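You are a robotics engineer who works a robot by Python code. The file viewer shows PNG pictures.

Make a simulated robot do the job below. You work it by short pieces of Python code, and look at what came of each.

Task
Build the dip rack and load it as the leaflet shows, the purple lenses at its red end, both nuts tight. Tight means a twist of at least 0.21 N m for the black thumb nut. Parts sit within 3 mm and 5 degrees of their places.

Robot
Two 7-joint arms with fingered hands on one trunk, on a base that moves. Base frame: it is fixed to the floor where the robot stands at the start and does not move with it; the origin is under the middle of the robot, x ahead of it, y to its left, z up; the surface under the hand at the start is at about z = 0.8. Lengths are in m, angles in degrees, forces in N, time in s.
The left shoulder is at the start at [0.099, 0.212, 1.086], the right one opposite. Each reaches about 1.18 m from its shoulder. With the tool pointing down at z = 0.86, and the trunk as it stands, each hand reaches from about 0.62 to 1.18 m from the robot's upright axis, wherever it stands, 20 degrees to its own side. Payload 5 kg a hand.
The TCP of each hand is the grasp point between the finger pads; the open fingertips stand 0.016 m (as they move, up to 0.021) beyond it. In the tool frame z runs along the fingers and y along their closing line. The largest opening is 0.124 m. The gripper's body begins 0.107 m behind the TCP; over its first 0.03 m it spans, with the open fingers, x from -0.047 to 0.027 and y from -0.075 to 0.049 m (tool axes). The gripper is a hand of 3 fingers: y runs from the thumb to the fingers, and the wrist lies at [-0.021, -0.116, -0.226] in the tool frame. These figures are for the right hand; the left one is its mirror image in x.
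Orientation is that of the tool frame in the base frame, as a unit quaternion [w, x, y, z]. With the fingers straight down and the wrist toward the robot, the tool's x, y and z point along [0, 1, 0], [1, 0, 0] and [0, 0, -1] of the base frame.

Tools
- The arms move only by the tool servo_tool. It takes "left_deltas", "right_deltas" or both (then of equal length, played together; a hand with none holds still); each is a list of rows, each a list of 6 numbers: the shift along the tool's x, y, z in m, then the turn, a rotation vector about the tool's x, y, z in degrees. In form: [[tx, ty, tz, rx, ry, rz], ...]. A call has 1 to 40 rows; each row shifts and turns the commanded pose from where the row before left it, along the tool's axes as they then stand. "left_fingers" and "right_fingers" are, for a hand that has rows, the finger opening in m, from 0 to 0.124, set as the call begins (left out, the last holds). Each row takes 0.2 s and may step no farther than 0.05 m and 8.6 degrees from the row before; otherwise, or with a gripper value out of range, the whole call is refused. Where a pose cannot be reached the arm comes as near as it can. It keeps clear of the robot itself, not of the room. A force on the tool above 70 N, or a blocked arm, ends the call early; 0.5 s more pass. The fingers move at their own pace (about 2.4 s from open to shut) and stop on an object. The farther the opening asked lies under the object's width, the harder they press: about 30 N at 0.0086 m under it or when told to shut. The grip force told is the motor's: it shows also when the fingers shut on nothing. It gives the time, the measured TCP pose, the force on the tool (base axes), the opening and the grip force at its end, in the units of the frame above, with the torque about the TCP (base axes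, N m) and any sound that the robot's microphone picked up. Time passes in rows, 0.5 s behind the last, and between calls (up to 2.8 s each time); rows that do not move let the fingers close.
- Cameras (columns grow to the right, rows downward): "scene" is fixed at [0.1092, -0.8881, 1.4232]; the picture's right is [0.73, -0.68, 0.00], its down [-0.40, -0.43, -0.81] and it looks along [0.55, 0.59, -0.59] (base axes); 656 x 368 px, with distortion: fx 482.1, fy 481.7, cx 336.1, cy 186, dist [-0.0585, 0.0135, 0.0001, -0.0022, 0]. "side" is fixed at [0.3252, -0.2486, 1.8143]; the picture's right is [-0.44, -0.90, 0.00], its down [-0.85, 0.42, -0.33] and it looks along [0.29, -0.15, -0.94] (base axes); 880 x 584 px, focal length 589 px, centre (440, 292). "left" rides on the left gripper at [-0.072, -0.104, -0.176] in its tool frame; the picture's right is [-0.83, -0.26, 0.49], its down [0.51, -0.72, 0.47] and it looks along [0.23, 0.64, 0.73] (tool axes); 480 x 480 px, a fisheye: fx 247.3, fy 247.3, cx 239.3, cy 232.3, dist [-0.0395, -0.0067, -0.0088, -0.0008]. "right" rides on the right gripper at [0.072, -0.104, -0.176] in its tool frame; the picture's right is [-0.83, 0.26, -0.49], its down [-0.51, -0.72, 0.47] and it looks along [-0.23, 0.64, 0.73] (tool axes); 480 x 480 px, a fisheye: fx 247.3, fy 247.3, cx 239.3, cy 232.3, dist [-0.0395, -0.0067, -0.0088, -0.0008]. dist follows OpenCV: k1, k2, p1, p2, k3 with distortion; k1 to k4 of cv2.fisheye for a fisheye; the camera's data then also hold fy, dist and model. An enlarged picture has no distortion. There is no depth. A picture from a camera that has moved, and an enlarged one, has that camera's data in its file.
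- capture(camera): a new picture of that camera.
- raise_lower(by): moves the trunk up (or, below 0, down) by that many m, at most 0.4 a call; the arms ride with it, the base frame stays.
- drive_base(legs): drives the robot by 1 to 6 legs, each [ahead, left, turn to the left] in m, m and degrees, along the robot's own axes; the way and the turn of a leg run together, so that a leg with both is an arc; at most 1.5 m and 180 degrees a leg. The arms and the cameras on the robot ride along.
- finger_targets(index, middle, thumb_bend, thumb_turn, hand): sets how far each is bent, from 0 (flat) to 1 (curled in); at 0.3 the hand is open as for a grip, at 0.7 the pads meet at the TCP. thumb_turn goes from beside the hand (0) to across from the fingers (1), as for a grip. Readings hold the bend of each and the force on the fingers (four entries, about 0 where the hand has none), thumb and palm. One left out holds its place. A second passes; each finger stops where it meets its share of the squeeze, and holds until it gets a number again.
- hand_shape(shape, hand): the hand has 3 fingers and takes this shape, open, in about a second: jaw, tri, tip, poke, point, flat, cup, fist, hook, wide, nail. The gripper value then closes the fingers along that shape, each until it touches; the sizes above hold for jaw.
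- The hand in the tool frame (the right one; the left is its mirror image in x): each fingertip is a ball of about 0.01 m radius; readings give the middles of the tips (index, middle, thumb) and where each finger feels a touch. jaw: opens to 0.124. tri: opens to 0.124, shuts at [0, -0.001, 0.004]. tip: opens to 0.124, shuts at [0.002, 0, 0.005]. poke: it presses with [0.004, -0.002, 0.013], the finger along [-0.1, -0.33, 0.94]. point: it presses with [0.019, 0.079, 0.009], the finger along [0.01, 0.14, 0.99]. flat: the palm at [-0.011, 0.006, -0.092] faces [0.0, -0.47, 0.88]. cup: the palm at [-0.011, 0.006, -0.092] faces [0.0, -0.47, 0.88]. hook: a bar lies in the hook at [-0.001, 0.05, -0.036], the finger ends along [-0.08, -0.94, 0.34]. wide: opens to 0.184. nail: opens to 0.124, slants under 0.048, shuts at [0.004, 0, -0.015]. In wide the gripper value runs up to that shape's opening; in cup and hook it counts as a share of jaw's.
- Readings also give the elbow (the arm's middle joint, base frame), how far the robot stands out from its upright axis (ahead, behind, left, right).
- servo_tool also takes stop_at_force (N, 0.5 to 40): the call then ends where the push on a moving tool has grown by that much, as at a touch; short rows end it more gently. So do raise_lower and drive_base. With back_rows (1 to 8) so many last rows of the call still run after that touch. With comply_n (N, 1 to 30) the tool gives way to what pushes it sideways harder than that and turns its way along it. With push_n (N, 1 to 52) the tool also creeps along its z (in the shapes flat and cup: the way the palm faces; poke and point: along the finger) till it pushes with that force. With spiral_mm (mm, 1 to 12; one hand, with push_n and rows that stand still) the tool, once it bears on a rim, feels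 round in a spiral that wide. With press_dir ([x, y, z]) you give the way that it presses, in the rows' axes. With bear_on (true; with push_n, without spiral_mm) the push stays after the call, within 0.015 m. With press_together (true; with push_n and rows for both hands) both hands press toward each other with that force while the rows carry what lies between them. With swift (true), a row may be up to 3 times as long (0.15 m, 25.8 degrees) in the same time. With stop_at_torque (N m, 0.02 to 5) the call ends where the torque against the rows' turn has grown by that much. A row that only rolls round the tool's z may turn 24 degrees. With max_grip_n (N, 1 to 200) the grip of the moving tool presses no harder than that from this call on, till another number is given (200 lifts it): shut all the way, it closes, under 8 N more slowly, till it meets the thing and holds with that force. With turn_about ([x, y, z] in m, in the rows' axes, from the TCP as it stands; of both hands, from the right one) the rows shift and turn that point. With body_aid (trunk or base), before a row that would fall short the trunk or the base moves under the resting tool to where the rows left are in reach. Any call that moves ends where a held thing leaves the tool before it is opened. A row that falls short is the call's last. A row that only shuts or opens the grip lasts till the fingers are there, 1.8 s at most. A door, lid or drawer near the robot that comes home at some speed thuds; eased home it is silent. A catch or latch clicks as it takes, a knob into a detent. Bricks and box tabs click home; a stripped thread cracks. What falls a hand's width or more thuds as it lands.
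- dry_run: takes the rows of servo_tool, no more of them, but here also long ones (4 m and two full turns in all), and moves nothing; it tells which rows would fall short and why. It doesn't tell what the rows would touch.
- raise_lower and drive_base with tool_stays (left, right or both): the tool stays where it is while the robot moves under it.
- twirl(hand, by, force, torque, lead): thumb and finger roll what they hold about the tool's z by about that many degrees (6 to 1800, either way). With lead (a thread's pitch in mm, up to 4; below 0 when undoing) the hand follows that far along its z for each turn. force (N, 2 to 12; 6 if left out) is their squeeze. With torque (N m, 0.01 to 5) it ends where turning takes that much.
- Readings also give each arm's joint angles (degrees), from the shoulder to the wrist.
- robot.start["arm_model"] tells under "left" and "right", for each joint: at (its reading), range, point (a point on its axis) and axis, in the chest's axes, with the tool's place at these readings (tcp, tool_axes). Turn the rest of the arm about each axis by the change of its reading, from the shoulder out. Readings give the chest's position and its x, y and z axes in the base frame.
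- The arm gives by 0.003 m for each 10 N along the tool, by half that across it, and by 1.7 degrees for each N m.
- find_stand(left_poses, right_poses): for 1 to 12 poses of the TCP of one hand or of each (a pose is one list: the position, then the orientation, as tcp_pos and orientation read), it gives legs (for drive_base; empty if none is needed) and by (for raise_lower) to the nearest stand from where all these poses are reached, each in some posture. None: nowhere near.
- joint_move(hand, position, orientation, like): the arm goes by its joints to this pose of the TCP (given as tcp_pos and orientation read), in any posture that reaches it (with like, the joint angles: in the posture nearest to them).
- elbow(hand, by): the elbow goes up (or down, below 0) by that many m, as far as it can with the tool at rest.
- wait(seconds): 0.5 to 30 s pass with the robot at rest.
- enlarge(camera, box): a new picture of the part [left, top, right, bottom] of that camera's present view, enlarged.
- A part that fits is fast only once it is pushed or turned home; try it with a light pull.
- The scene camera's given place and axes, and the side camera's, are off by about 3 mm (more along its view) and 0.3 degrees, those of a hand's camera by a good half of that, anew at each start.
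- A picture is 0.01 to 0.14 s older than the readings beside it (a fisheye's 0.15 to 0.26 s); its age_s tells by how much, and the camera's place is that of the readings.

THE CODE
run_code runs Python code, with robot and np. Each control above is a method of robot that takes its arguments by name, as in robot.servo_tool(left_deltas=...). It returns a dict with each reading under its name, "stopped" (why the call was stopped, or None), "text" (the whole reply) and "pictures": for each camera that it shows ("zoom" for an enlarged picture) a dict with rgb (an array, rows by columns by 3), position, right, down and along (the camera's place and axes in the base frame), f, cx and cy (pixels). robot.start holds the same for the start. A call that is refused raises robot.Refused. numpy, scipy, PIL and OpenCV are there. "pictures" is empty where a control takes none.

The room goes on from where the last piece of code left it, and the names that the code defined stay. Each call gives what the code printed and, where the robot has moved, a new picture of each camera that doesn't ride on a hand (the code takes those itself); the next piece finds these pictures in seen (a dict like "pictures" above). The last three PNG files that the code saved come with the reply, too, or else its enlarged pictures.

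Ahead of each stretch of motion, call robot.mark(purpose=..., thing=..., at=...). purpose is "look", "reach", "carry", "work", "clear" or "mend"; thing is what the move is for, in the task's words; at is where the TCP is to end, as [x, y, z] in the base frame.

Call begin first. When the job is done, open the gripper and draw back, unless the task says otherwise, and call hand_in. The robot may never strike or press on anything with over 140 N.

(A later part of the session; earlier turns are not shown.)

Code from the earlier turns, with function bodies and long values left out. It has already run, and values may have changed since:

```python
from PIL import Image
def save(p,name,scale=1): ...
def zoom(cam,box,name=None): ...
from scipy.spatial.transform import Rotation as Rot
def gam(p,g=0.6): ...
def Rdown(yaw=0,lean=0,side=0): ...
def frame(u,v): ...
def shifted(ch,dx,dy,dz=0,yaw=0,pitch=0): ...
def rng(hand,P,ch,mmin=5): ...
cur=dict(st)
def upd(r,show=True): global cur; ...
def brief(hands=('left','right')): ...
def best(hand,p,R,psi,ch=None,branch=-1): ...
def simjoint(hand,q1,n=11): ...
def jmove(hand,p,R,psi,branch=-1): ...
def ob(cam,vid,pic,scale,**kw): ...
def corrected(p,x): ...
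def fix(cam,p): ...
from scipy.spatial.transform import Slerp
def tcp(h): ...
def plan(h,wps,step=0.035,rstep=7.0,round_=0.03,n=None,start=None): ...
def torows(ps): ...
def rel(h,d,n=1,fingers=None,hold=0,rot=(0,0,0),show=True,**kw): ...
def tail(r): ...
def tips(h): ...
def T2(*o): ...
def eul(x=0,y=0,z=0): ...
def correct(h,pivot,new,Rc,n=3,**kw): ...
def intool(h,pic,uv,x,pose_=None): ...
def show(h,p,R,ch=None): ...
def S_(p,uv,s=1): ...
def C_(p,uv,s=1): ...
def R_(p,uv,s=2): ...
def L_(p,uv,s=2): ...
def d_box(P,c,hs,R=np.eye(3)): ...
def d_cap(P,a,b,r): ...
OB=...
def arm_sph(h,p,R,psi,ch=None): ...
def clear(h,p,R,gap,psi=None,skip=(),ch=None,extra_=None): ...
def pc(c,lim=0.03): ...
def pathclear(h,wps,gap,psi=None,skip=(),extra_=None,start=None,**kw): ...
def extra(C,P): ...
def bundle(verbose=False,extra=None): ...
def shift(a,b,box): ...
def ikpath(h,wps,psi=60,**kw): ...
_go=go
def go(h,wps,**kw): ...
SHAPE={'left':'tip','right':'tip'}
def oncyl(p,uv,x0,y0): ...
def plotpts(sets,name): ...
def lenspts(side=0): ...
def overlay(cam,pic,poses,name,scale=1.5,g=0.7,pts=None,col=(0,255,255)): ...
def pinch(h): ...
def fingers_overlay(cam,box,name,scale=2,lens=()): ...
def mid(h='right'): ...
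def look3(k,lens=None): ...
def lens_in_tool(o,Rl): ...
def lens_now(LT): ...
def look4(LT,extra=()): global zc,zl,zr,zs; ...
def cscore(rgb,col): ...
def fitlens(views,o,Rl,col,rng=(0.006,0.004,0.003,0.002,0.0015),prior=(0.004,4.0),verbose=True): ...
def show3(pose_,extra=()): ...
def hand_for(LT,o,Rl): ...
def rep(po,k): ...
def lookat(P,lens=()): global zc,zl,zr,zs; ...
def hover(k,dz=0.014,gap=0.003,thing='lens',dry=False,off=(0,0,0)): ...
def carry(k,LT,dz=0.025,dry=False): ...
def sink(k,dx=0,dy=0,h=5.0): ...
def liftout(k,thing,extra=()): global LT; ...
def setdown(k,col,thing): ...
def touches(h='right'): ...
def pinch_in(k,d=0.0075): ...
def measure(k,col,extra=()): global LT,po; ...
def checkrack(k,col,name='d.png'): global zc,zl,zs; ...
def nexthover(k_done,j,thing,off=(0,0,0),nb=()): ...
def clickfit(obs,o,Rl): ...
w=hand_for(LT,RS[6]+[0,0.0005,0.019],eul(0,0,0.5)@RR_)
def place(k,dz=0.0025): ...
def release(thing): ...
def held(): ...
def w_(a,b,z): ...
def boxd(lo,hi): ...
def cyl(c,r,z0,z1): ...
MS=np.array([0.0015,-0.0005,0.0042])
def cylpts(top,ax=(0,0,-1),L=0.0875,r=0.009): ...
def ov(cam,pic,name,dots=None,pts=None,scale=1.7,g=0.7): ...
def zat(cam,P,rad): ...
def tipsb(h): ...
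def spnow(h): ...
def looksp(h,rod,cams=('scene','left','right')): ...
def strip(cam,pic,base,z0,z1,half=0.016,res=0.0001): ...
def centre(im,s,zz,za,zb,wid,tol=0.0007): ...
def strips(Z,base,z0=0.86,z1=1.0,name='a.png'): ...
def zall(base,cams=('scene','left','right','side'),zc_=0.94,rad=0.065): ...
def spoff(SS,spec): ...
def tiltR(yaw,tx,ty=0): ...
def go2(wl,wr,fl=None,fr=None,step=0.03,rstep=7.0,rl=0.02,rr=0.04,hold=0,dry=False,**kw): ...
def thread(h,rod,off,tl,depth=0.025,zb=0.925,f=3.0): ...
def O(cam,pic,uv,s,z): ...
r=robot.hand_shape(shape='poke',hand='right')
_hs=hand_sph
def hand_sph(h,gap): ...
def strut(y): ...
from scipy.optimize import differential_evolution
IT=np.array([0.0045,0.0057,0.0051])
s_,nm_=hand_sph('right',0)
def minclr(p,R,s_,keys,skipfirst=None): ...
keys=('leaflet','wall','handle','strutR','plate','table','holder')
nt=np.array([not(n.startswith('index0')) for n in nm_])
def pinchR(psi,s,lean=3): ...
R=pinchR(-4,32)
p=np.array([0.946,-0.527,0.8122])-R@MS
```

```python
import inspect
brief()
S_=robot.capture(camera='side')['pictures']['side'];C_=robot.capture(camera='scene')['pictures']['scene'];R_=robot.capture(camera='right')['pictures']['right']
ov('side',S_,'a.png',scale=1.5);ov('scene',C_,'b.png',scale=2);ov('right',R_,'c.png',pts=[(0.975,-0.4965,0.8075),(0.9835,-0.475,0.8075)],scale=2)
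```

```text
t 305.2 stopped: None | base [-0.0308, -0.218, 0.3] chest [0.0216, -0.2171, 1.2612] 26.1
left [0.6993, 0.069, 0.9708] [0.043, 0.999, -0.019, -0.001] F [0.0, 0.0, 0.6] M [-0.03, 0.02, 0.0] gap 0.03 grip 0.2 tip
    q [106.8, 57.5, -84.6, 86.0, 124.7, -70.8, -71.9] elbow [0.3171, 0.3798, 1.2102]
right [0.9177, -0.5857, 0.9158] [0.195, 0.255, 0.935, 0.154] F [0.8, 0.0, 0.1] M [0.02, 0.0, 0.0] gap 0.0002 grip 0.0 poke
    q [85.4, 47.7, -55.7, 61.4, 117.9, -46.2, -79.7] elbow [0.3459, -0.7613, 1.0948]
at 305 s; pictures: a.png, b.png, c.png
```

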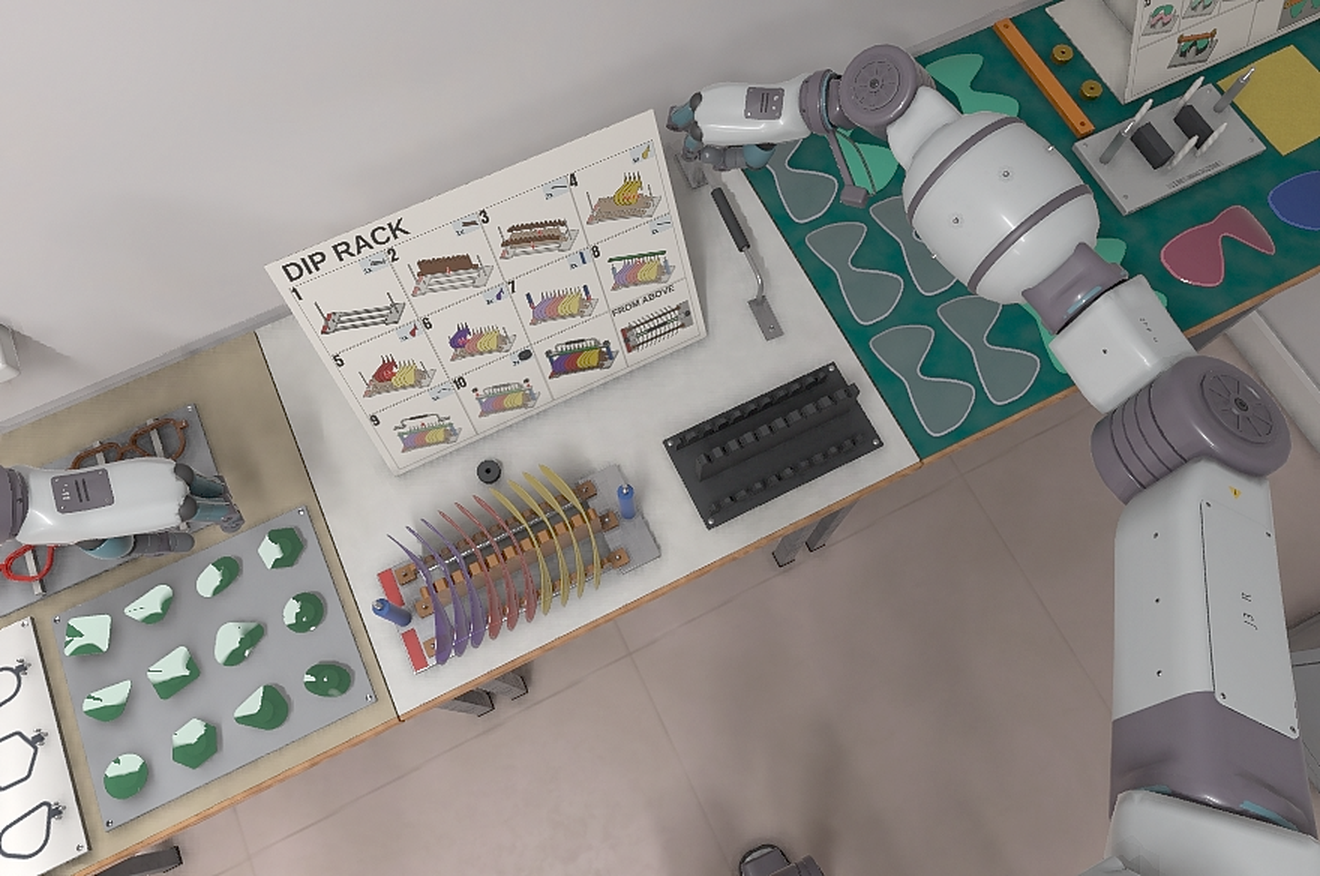

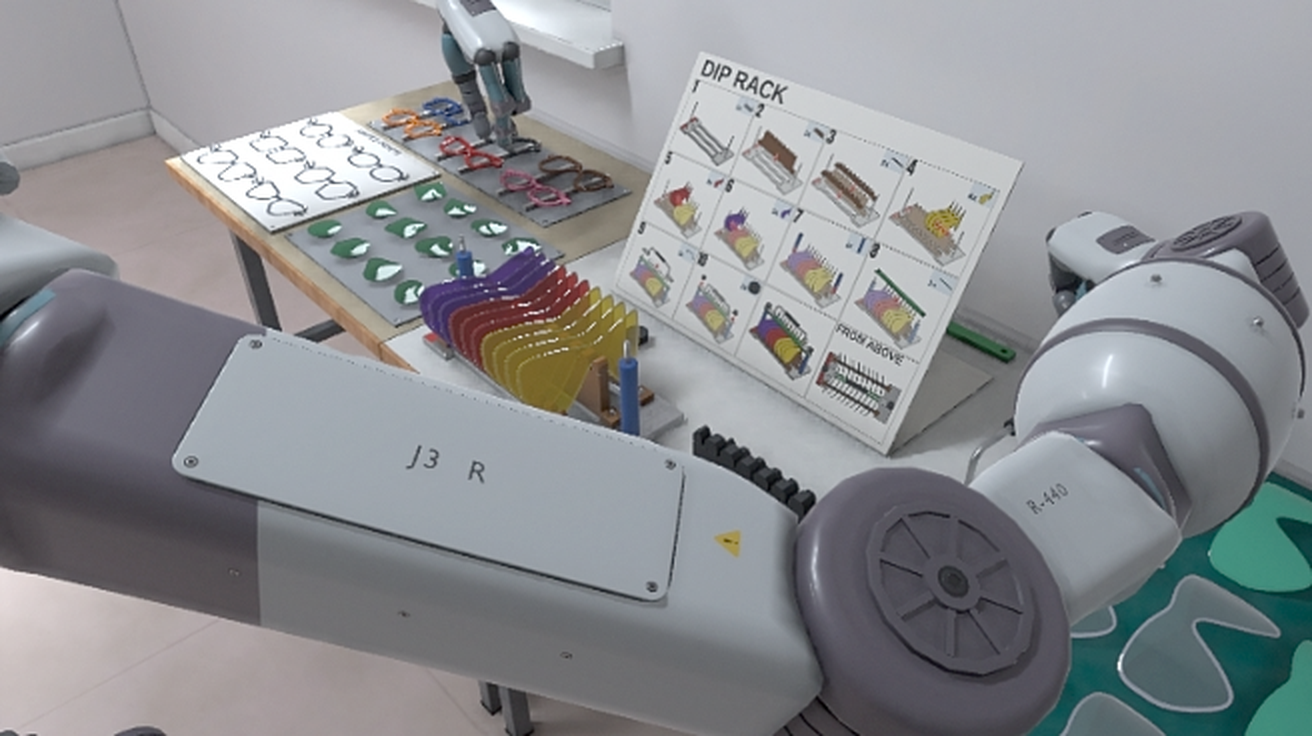

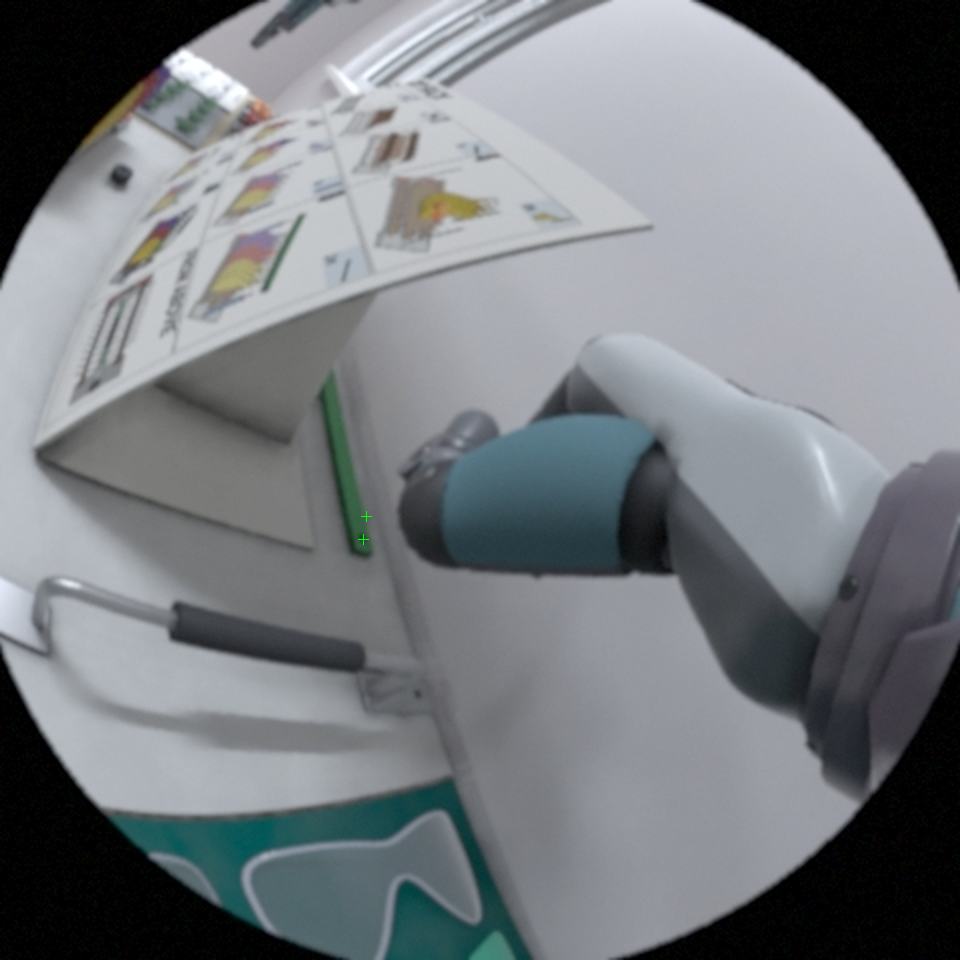

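```python
z=zoom('side',[385,150,465,240],'a.png');z=zoom('side',[250,235,385,310],'b.png');z=zoom('scene',[455,145,525,200],'c.png')
```

```text
at 305 s; pictures: a.png, b.png, c.png
```

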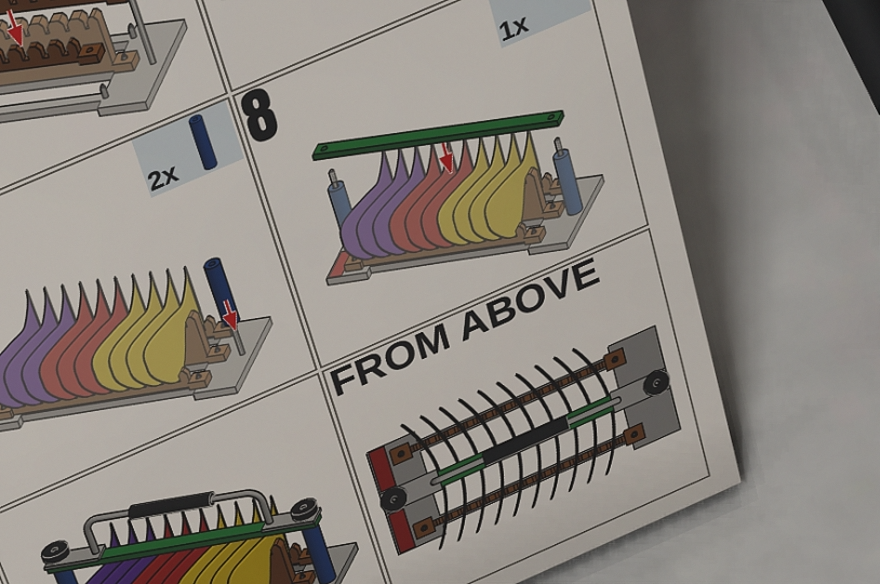

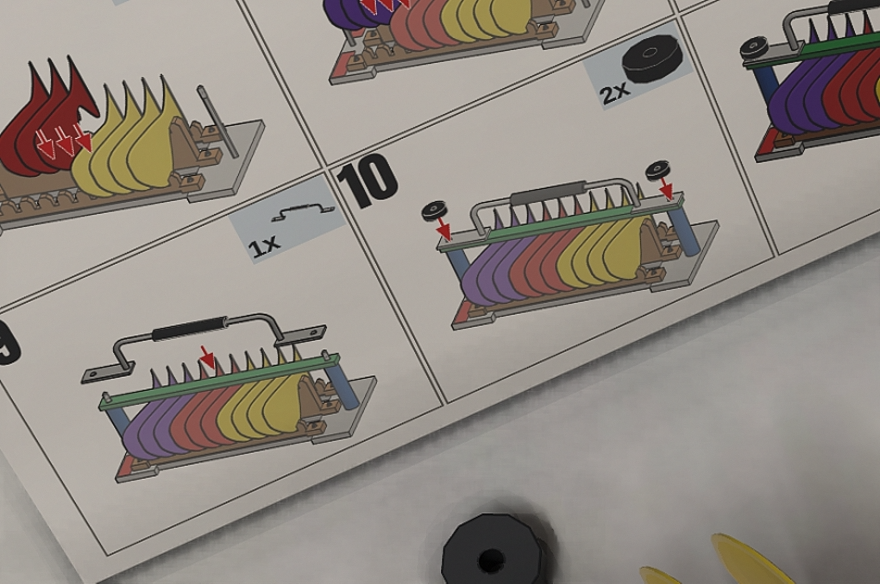

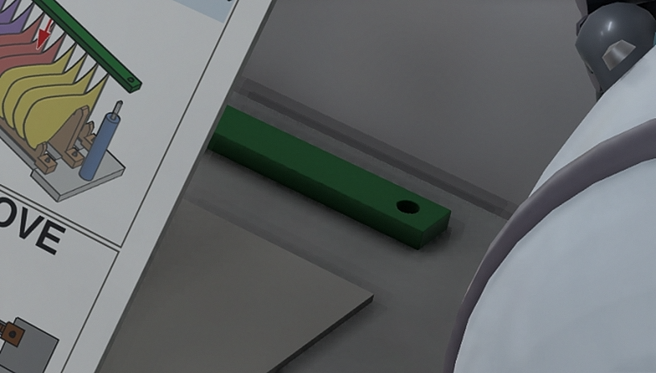

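```python
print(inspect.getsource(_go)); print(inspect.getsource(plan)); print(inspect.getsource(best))
IT=np.array(IT)
def bp(ball,R): return (np.array(ball)-R@IT,R)
ys=-0.46
Ra=tiltR(71,35,4);Rb=tiltR(34,33,-7)
B0=np.array([0.9875,ys,0.8165])
print(best('right',*bp(B0,Ra)))
print(best('right',*bp(B0+[-0.034,-0.077,0],Rb)))
w=[bp([0.975,-0.53,0.87],tiltR(68,33,8)),bp([0.9865,ys-0.005,0.835],Ra),bp(B0+[0,0,0.004],Ra)]
pathclear('right',w,0,skip=('table',))
pathclear('right',[bp(B0+[-0.034,-0.077,0],Rb)],0,skip=('table',),start=bp(B0,Ra))
```

```text
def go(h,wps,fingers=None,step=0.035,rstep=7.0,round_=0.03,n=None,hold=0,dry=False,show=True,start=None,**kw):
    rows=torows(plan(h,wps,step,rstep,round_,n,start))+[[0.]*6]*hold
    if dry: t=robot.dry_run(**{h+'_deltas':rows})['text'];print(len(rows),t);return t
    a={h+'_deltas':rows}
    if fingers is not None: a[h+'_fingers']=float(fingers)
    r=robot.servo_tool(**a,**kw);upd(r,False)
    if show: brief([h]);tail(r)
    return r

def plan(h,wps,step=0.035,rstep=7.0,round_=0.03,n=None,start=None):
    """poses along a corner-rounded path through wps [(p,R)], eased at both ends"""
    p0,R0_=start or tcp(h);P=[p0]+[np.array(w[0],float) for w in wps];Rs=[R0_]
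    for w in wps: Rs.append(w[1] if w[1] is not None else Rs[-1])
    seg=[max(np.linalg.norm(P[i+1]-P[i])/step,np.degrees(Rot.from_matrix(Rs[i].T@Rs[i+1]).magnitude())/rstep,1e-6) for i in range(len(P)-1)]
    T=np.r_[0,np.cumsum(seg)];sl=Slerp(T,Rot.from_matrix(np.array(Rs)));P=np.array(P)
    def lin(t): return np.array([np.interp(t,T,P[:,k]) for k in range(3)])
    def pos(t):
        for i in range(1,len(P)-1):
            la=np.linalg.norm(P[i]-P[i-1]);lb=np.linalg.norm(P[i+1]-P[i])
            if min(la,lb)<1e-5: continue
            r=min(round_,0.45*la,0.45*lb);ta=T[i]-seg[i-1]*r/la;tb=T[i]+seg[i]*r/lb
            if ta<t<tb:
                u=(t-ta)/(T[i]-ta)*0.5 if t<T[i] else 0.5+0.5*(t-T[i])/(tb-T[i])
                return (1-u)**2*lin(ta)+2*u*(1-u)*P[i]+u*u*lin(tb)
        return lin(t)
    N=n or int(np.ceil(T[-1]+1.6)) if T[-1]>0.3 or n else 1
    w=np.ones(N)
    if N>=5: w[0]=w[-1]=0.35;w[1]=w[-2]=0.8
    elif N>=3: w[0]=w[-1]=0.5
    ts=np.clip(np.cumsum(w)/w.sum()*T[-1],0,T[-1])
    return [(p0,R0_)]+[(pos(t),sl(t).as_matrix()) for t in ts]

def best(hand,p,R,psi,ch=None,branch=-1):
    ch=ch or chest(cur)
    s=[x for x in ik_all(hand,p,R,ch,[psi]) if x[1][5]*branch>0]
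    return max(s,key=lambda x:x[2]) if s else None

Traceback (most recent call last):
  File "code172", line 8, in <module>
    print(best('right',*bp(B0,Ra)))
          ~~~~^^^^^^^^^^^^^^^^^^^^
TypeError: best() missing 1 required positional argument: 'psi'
at 305 s; pictures: none, as the robot has not moved
```

```python
w=[bp([0.975,-0.53,0.87],tiltR(68,33,8)),bp([0.9865,ys-0.005,0.835],Ra),bp(B0+[0,0,0.004],Ra)]
pathclear('right',w,0,skip=('table',))
pathclear('right',[bp(B0+[-0.034,-0.077,0],Rb)],0,skip=('table',),start=bp(B0,Ra))
go('right',w+[bp(B0+[-0.034,-0.077,0],Rb)],dry=True)
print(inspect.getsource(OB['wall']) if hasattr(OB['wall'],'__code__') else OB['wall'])
```

```text
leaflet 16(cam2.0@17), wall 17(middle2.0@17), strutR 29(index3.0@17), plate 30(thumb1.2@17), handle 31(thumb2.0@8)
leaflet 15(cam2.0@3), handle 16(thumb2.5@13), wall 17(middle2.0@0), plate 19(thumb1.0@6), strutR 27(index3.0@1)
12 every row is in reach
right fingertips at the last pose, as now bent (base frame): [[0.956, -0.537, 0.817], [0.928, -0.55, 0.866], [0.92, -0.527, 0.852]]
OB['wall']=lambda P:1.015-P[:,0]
at 305 s; pictures: scene, side
```

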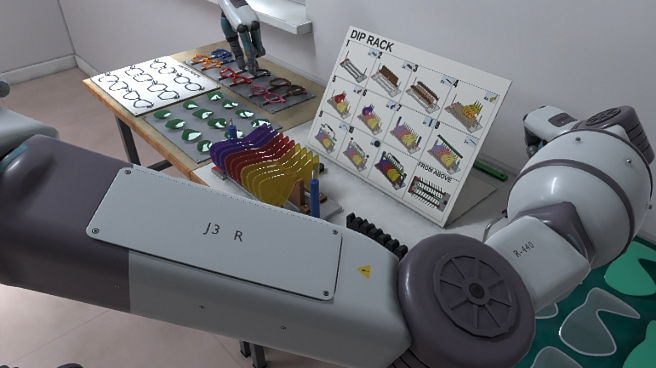

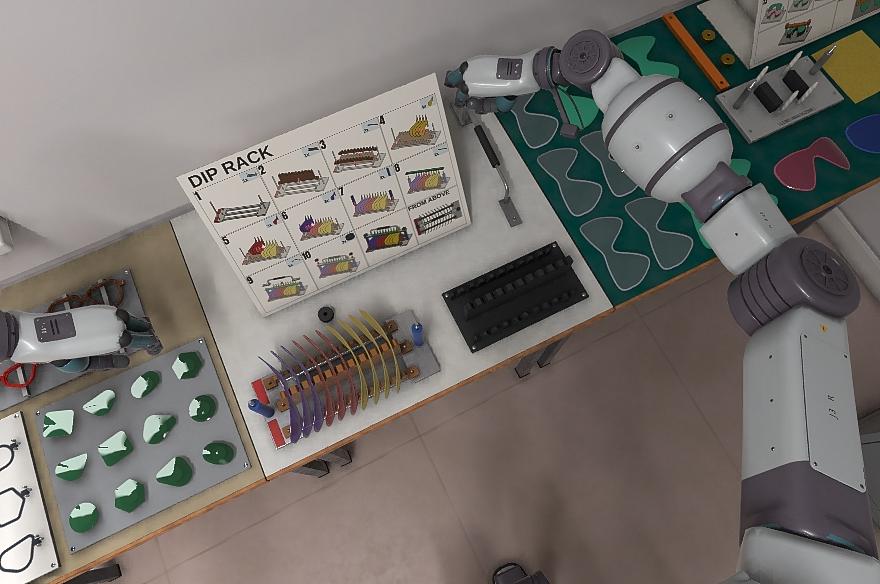

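```python
robot.mark(purpose='reach',thing='green bar',at=bp(B0,Ra)[0].round(4).tolist())
w=[bp([0.972,-0.53,0.87],tiltR(68,33,8)),bp([0.981,-0.478,0.840],tiltR(71,35,5))]
r=go('right',w,step=0.025,hold=2);tips('right')
R_=robot.capture(camera='right')['pictures']['right'];ov('right',R_,'c.png',pts=[(0.975,-0.4965,0.8075),(0.9835,-0.46,0.8075),tipsb('right')[0]],scale=2)
z=zoom('scene',[455,100,565,200],'b.png')
```

```text
t 307.3 stopped: None | base [-0.0308, -0.218, 0.3] chest [0.0215, -0.2167, 1.2583] 26.3
right [0.9843, -0.4845, 0.8459] [0.29, 0.17, 0.937, 0.091] F [-0.5, -0.2, -1.3] M [-0.01, 0.0, -0.03] gap 0.0002 grip 0.0 poke
    q [86.3, 34.9, -58.2, 52.6, 110.5, -39.6, -93.7] elbow [0.4098, -0.6757, 1.0617]
   >> ['left_mean force: [-0.09, -0.29, 0.59]', 'right_mean force: [-0.2, -0.01, -0.17]']
Traceback (most recent call last):
  File "code174", line 4, in <module>
    r=go('right',w,step=0.025,hold=2);tips('right')
  File "code63", line 12, in go
    if e>0.004 and not(('stop_at_force' in kw) and r['stopped']): raise RuntimeError('fell short by %.4f: %s'%(e,r['text'][-300:]))
                                                                  ^^^^^^^^^^^^^^^^^^^^^^^^^^^^^^^^^^^^^^^^^^^^^^^^^^^^^^^^^^^^^^^^^
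RuntimeError: fell short by 0.0044: rn about the tool's z of: [30.0, -60.0]
trunk travel left (down, up): [-0.444, 0.12]
robot x, y, heading: [-0.0308, -0.218, 0.3]
stands out: [1.036, 0.26, 0.677, 0.556]
chest position: [0.0215, -0.2167, 1.2583]
chest axes: [[0.8963, 0.0021, -0.4434], [-0.0023, 1.0, 0.0001], [0.4434, 0.0009, 0.8963]]
at 307 s; pictures: scene, side
```

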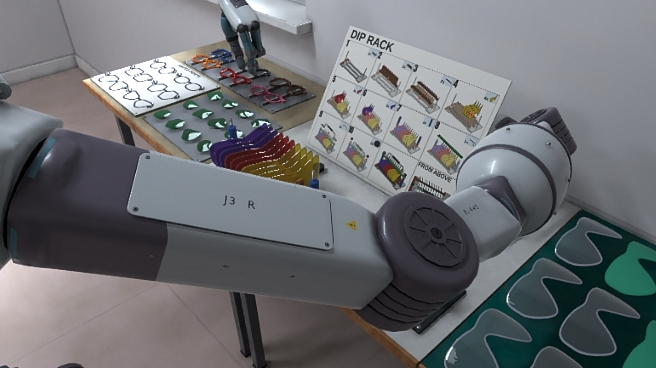

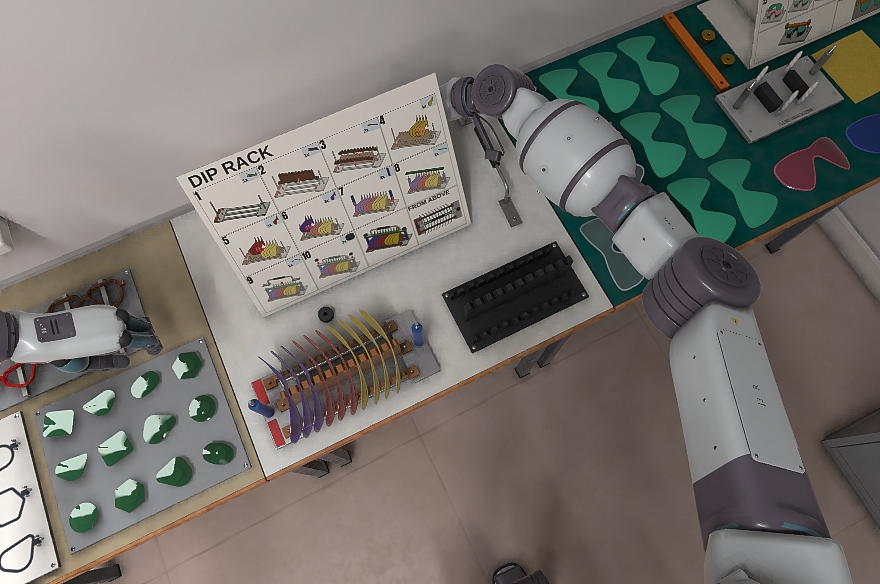

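```python
print(cur['text'] if 'text' in cur else cur.keys())
print(w[-1][0]); print(Rot.from_matrix(w[-1][1].T@tcp('right')[1]).as_rotvec(degrees=True))
tips('right')
R_=robot.capture(camera='right')['pictures']['right'];ov('right',R_,'c.png',pts=[(0.975,-0.4965,0.8075),(0.9835,-0.46,0.8075),tipsb('right')[0]],scale=2)
print(pc(clear('right',*tcp('right'),0),0.05))
```

```text
t: 307.3
left_tcp_pos: [0.6992, 0.0689, 0.971]
left_orientation: [0.043, 0.999, -0.019, 0.0]
left_contact_force: [0.9, -0.5, 0.5]
left_mean force: [-0.09, -0.29, 0.59]
left_moment: [-0.01, -0.01, 0.05]
left_finger_gap: 0.03
left_finger_force: 0.1
left_shape: tip
left_bend: [0.6, 0.93, 0.6, 1.0]
left_finger forces: [0.0, 0.0, 0.0, 0.1, 0.1, 0.2]
left_fingertips: [[-0.0022, 0.0236, 0.0051], [0.0121, -0.0045, -0.0561], [0.0003, -0.0257, 0.0026]]
left_joint angles: [108.6, 57.7, -86.4, 86.2, 125.6, -70.4, -72.1]
left_elbow: [0.3222, 0.3827, 1.2145]
right_tcp_pos: [0.9843, -0.4845, 0.8459]
right_orientation: [0.29, 0.17, 0.937, 0.091]
right_contact_force: [-0.5, -0.2, -1.3]
right_mean force: [-0.2, -0.01, -0.17]
right_moment: [-0.01, 0.0, -0.03]
right_finger_gap: 0.0002
right_finger_force: 0.0
right_shape: poke
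right_bend: [0.7, 0.93, 1.0, 1.0]
right_finger forces: [0.0, 0.0, 0.0, 0.0, 0.0, 0.0]
right_fingertips: [[0.0046, 0.0009, 0.0037], [-0.0129, -0.0051, -0.0576], [0.0088, -0.0048, -0.0503]]
right_joint angles: [86.3, 34.9, -58.2, 52.6, 110.5, -39.6, -93.7]
right_elbow: [0.4098, -0.6757, 1.0617]
right joints allow a turn about the tool's z of: [30.0, -60.0]
trunk travel left (down, up): [-0.444, 0.12]
robot x, y, heading: [-0.0308, -0.218, 0.3]
stands out: [1.036, 0.26, 0.677, 0.556]
chest position: [0.0215, -0.2167, 1.2583]
chest axes: [[0.8963, 0.0021, -0.4434], [-0.0023, 1.0, 0.0001], [0.4434, 0.0009, 0.8963]]
[ 0.98   -0.4853  0.8449]
[-0.0651 -0.0705 -0.0028]
right tips tool [[0.0046, 0.0009, 0.0037], [-0.0129, -0.0051, -0.0576], [0.0088, -0.0048, -0.0503]] 
   base [[0.9831, -0.4817, 0.8408], [0.9598, -0.4982, 0.8981], [0.9473, -0.4893, 0.8811]] forces [0.0, 0.0, 0.0, 0.0, 0.0, 0.0]
wall 19(middle2.0), leaflet 24(palm2.0), table 30(index0.0), strutR 39(index3.0), plate 48(thumb1.0)
at 307 s; pictures: c.png
```

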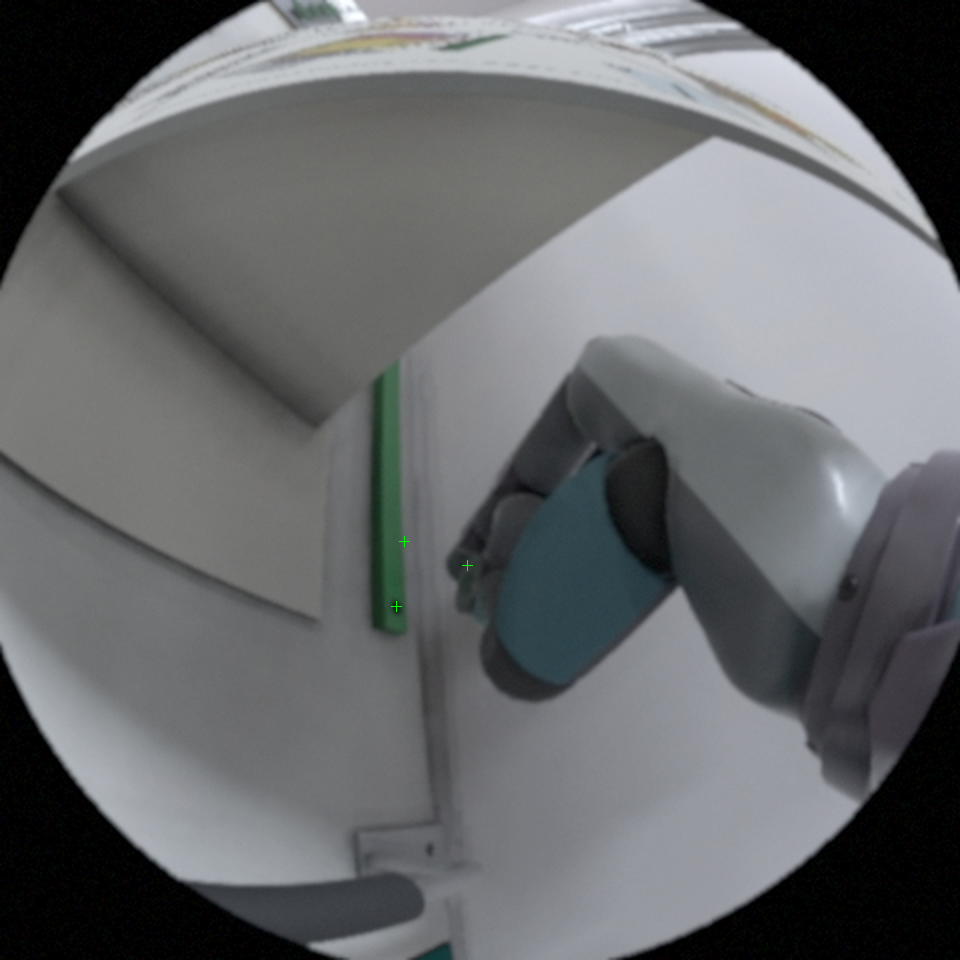

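```python
IT=np.array([0.0046,0.0009,0.0037])
print(Ra@np.array([-0.1,-0.33,0.94]),Rb@np.array([-0.1,-0.33,0.94]))
w=[bp([0.9868,-0.463,0.826],Ra),bp([0.9870,-0.462,0.8135],Ra)]
pathclear('right',w,0,skip=('table',))
r=go('right',w,step=0.005,round_=0.005,stop_at_force=2.5);tips('right');print(touches())
r=robot.wait(seconds=0.5) if False else None
R_=robot.capture(camera='right')['pictures']['right'];ov('right',R_,'c.png',pts=[(0.975,-0.4965,0.8075),(0.9835,-0.46,0.8075),tipsb('right')[0]],scale=2)
z=zat('right',(0.98,-0.47,0.81),0.05);save(z,'b.png')
```

```text
[ 0.5286 -0.2895 -0.7995] [ 0.3294 -0.376  -0.8675]
leaflet 14(cam2.0@5), wall 15(middle2.0@5), plate 24(thumb1.5@5), strutR 28(index3.0@5)
t 309.5 stopped: None | base [-0.0308, -0.218, 0.3] chest [0.0213, -0.2164, 1.2583] 26.3
right [0.9888, -0.4662, 0.8187] [0.289, 0.168, 0.939, 0.083] F [0.9, -0.2, 3.1] M [-0.02, 0.01, -0.02] gap 0.0002 grip 0.1 poke
    q [85.5, 32.3, -58.2, 50.4, 108.9, -38.5, -94.3] elbow [0.411, -0.6572, 1.0488]
   >> ['right_touch: [[0.0122, -0.0022, 0.0059], -, -]']
right tips tool [[0.0046, 0.0009, 0.0037], [-0.0129, -0.0051, -0.0576], [0.0088, -0.0048, -0.0503]] 
   base [[0.9876, -0.4635, 0.8135], [0.9646, -0.479, 0.8712], [0.952, -0.4704, 0.8542]] forces [2.0, 0.1, 0.0, 0.0, 0.0, 0.0]
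[[0.0122, -0.0022, 0.0059], None, None]
at 309 s; pictures: scene, side, c.png, b.png
```

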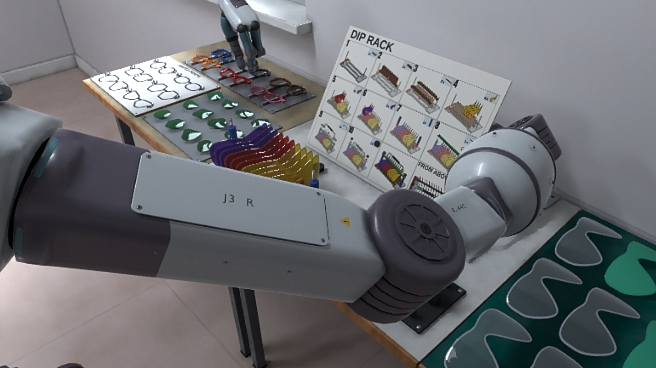

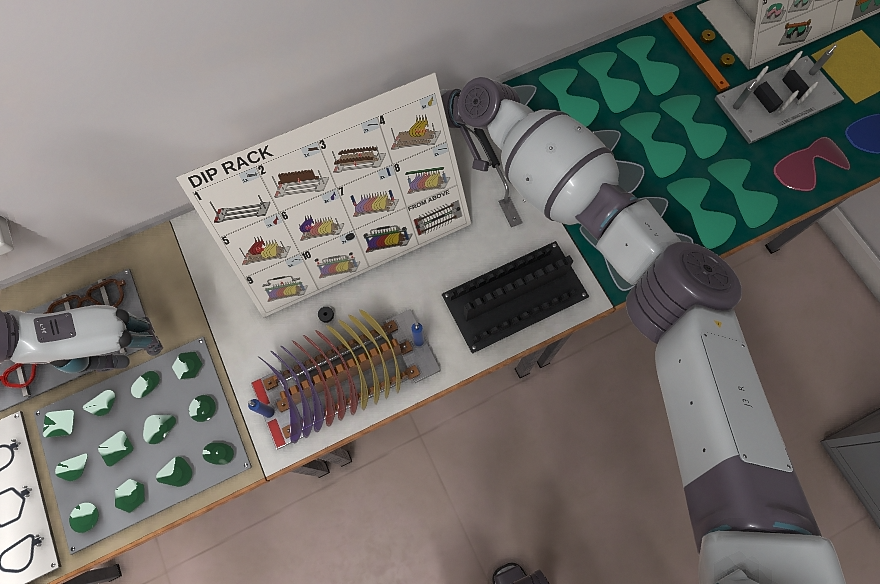

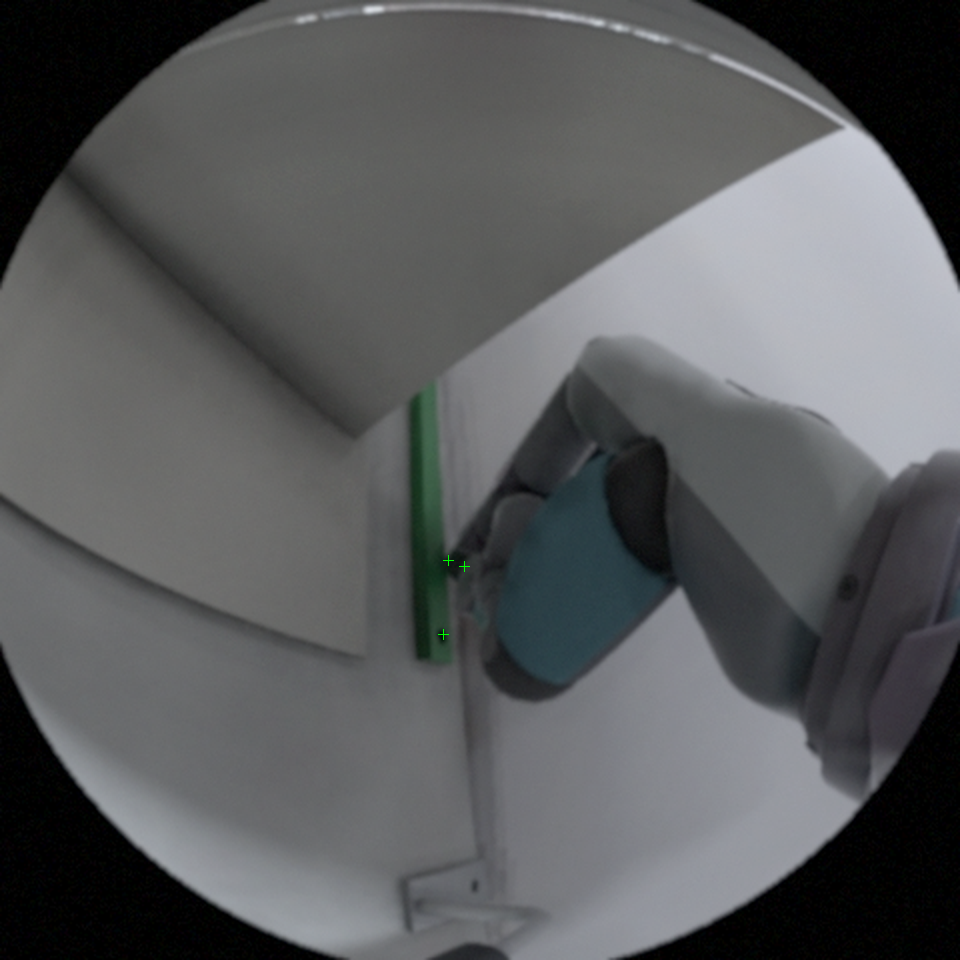

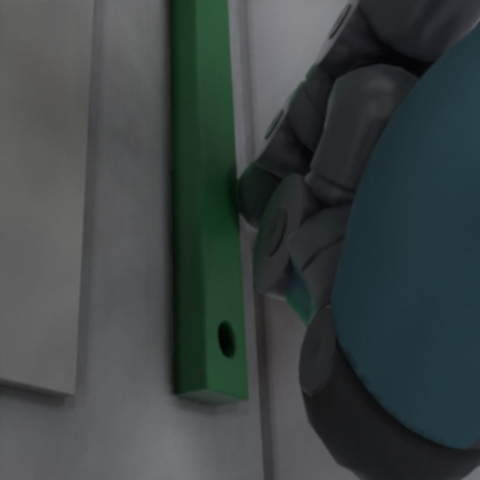

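```python
p,R=tcp('right');b0=tipsb('right')[0];print('contact dir',R@(np.array(touches()[0])-IT))
D=np.array([-0.034,-0.075,0])
Rm=Slerp([0,1],Rot.from_matrix([Ra,Rb]))(0.5).as_matrix()
robot.mark(purpose='work',thing='green bar',at=bp(b0+D,Rb)[0].round(4).tolist())
w=[bp(b0+D*0.5+[0,0,-0.0005],Rm)]
# keep the fingertip on a straight line while the hand turns
sl=Slerp([0,1],Rot.from_matrix([R,Rm]));ts=np.cumsum([0.4,0.8,1,1,1,1,1,0.8,0.4]);ts/=ts[-1]
ps=[(p,R)]+[bp(b0+D*0.5*t+np.array([0,0,-0.0005*min(1,t*4)]),sl(t).as_matrix()) for t in ts]
r=robot.servo_tool(right_deltas=torows(ps)+[[0.]*6]*2);upd(r,False);brief(['right']);tail(r);tips('right')
R_=robot.capture(camera='right')['pictures']['right'];ov('right',R_,'c.png',pts=[(0.975,-0.4965,0.8075),(0.9835,-0.46,0.8075),tipsb('right')[0]],scale=2)
z=zat('right',tipsb('right')[0],0.06);save(z,'b.png')
```

```text
contact dir [-0.0055  0.     -0.0065]
t 311.7 stopped: None | base [-0.0308, -0.218, 0.3] chest [0.0209, -0.2168, 1.2603] 26.2
right [0.969, -0.5036, 0.8188] [0.29, 0.304, 0.904, 0.082] F [0.0, 0.5, 0.3] M [-0.02, 0.01, -0.02] gap 0.0002 grip 0.0 poke
    q [85.1, 40.7, -67.9, 62.8, 99.6, -20.8, -66.6] elbow [0.3755, -0.7149, 1.0643]
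   >> ['left_mean force: [-0.37, -0.09, 0.16]', 'right_mean force: [-0.01, -0.29, -0.39]']
right tips tool [[0.0043, 0.0008, 0.0033], [-0.0129, -0.0051, -0.0576], [0.0088, -0.0036, -0.0499]] 
   base [[0.9685, -0.5005, 0.8143], [0.9417, -0.5138, 0.8704], [0.9329, -0.4998, 0.8543]] forces [0.1, 0.1, 0.1, 0.0, 0.0, 0.0]
at 312 s; pictures: scene, side, c.png, b.png
```

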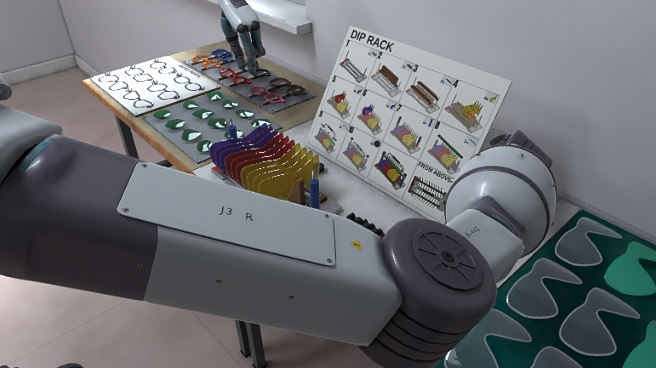

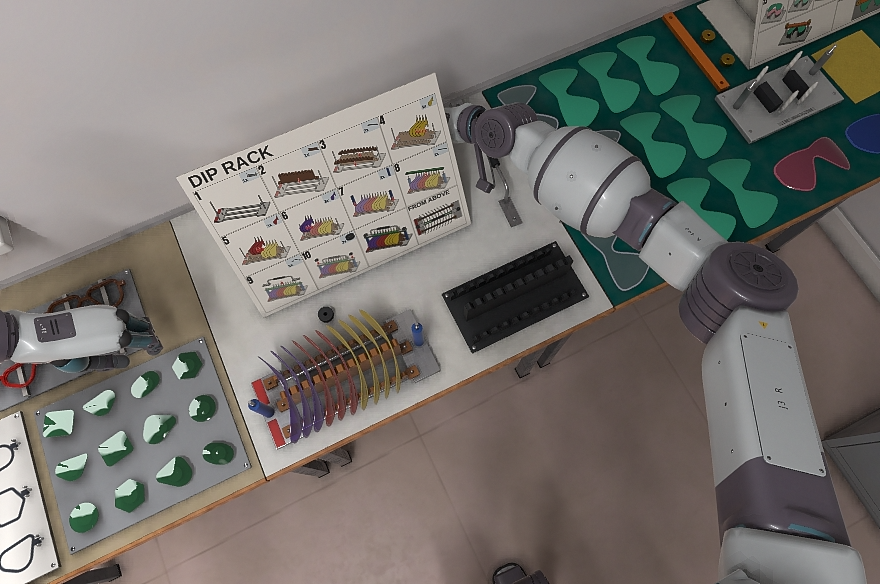

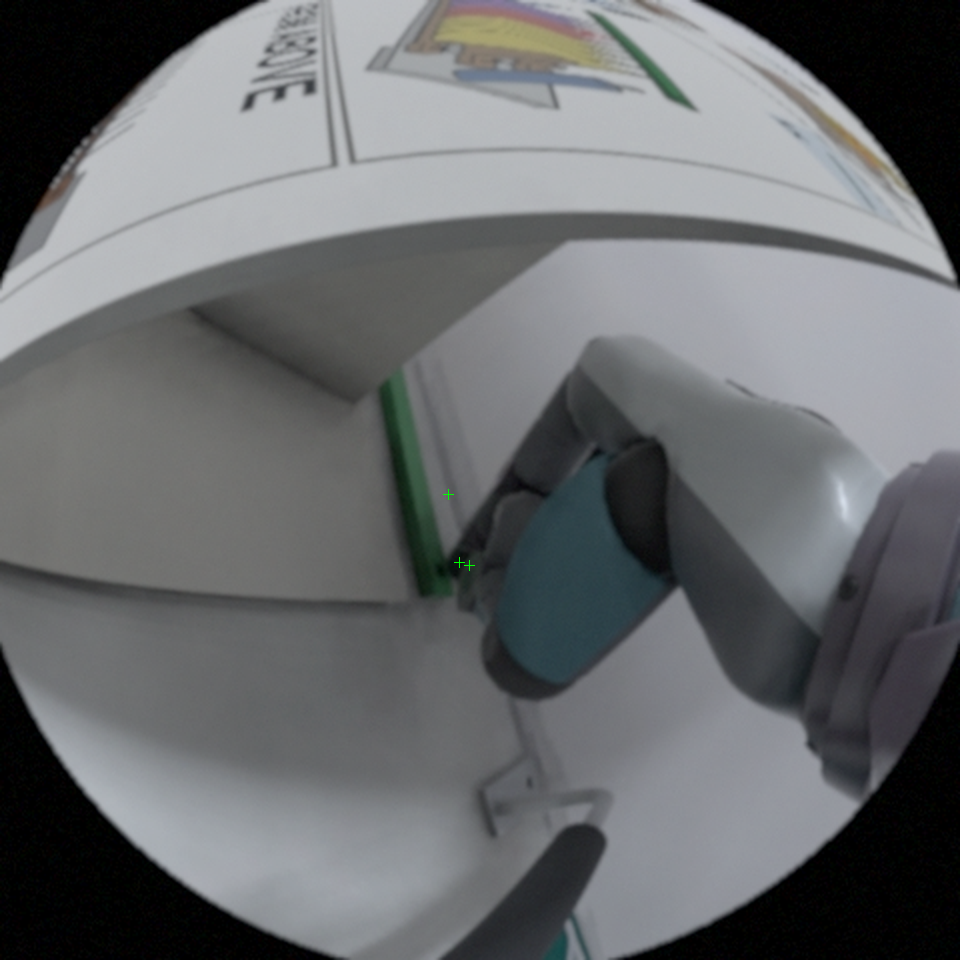

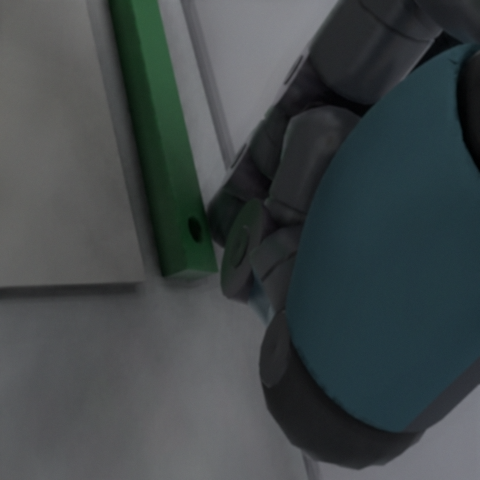

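```python
z=zat('right',(0.955,-0.50,0.806),0.035);Image.fromarray(gam(z,0.6)).resize((960,960),Image.LANCZOS).save('a.png')
z2=zat('right',(0.965,-0.40,0.806),0.08);Image.fromarray(gam(z2,0.6)).resize((960,960),Image.LANCZOS).save('b.png')
```

```text
at 312 s; pictures: a.png, b.png
```

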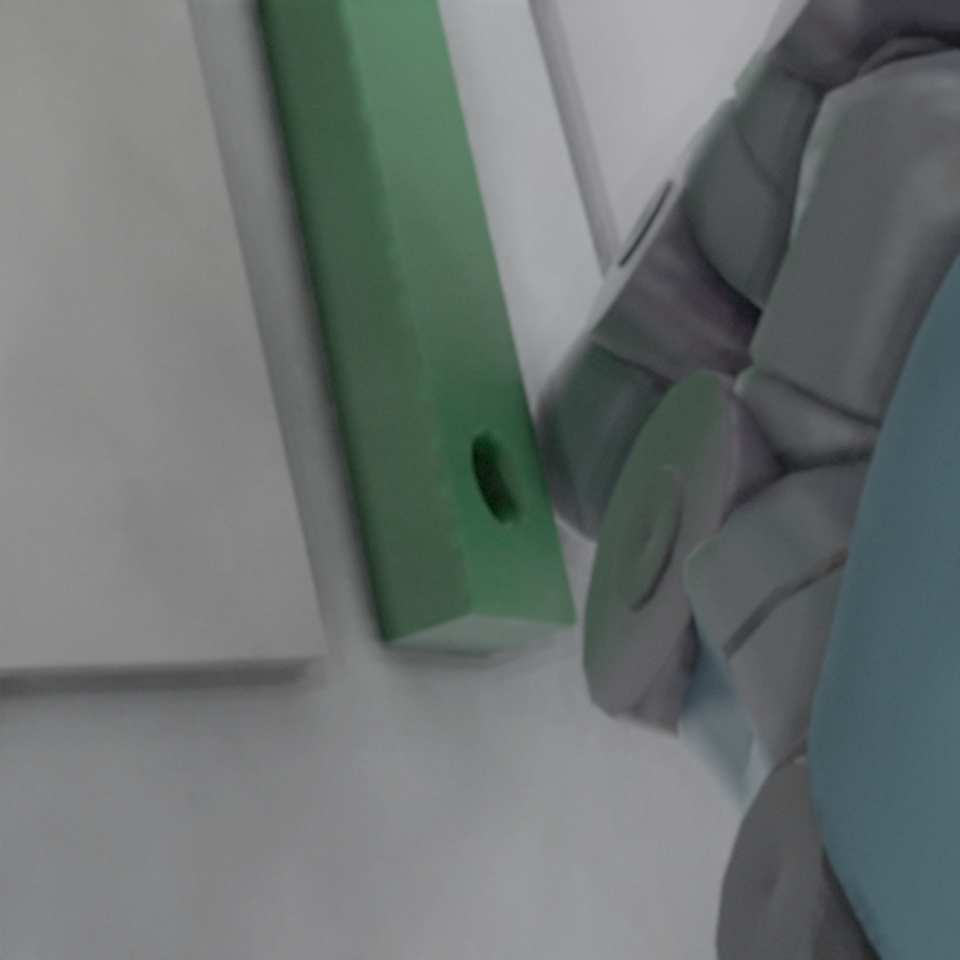

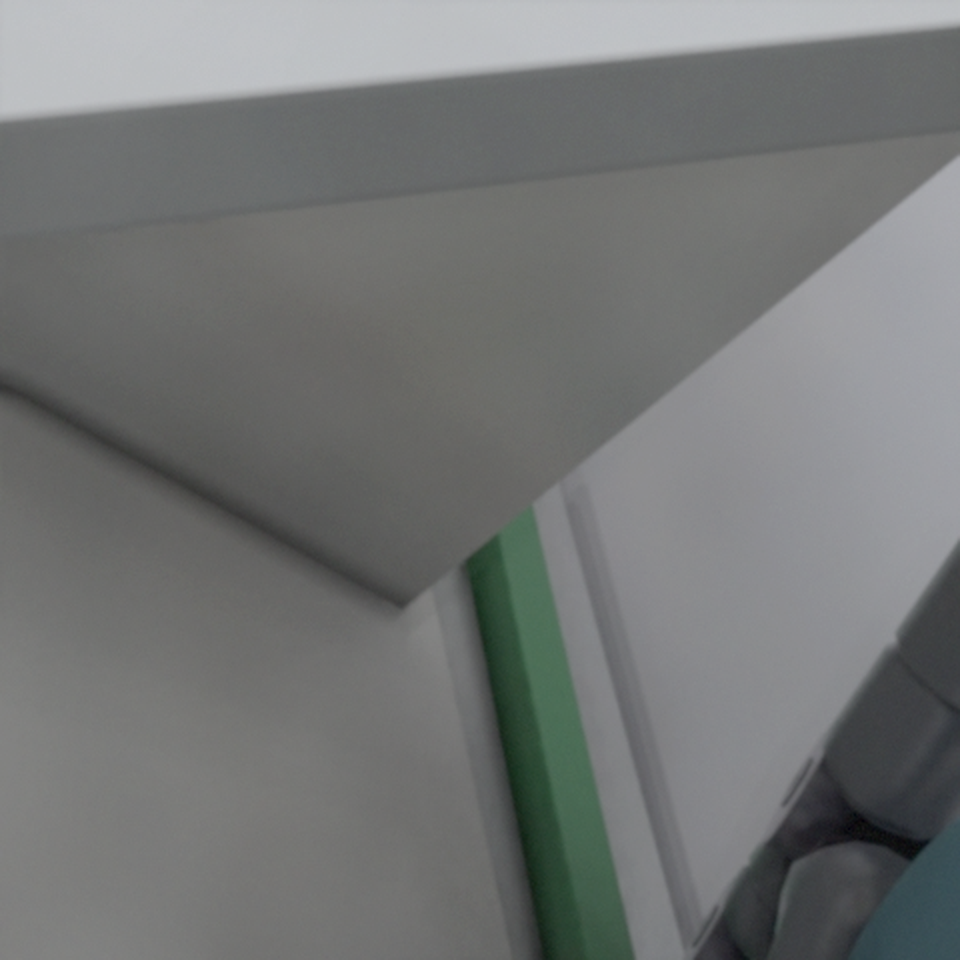

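```python
for nm,uv,zz in [('hole',(496,477),0.8075),('top near',(473,613),0.8075),('top far',(576,622),0.8075),('bot near',(386,643),0.8005),('plate',(326,656),0.803),('tn2',(346,2),0.8075),('tf2',(438,2),0.8075),('bn2',(262,2),0.8005)]:
    print(nm,O('right',z,uv,2,zz))
for nm,uv,zz in [('tn3',(497,537),0.8075),('tf3',(533,505),0.8075),('bn3',(467,563),0.8005),('strut',(403,606),0.803)]:
    print(nm,O('right',z2,uv,2,zz))
print(z['position'])
```

```text
hole [ 0.9523 -0.502   0.8075]
top near [ 0.9432 -0.5126  0.8075]
top far [ 0.9601 -0.5133  0.8075]
bot near [ 0.9424 -0.5127  0.8005]
plate [ 0.9291 -0.5141  0.803 ]
tn2 [ 0.9463 -0.463   0.8075]
tf2 [ 0.9637 -0.4591  0.8075]
bn2 [ 0.9457 -0.4604  0.8005]
tn3 [ 0.9484 -0.4061  0.8075]
tf3 [ 0.9676 -0.3893  0.8075]
bn3 [ 0.9481 -0.4084  0.8005]
strut [ 0.9195 -0.4306  0.803 ]
[ 0.7682 -0.5383  0.8946]
at 312 s; pictures: none, as the robot has not moved
```

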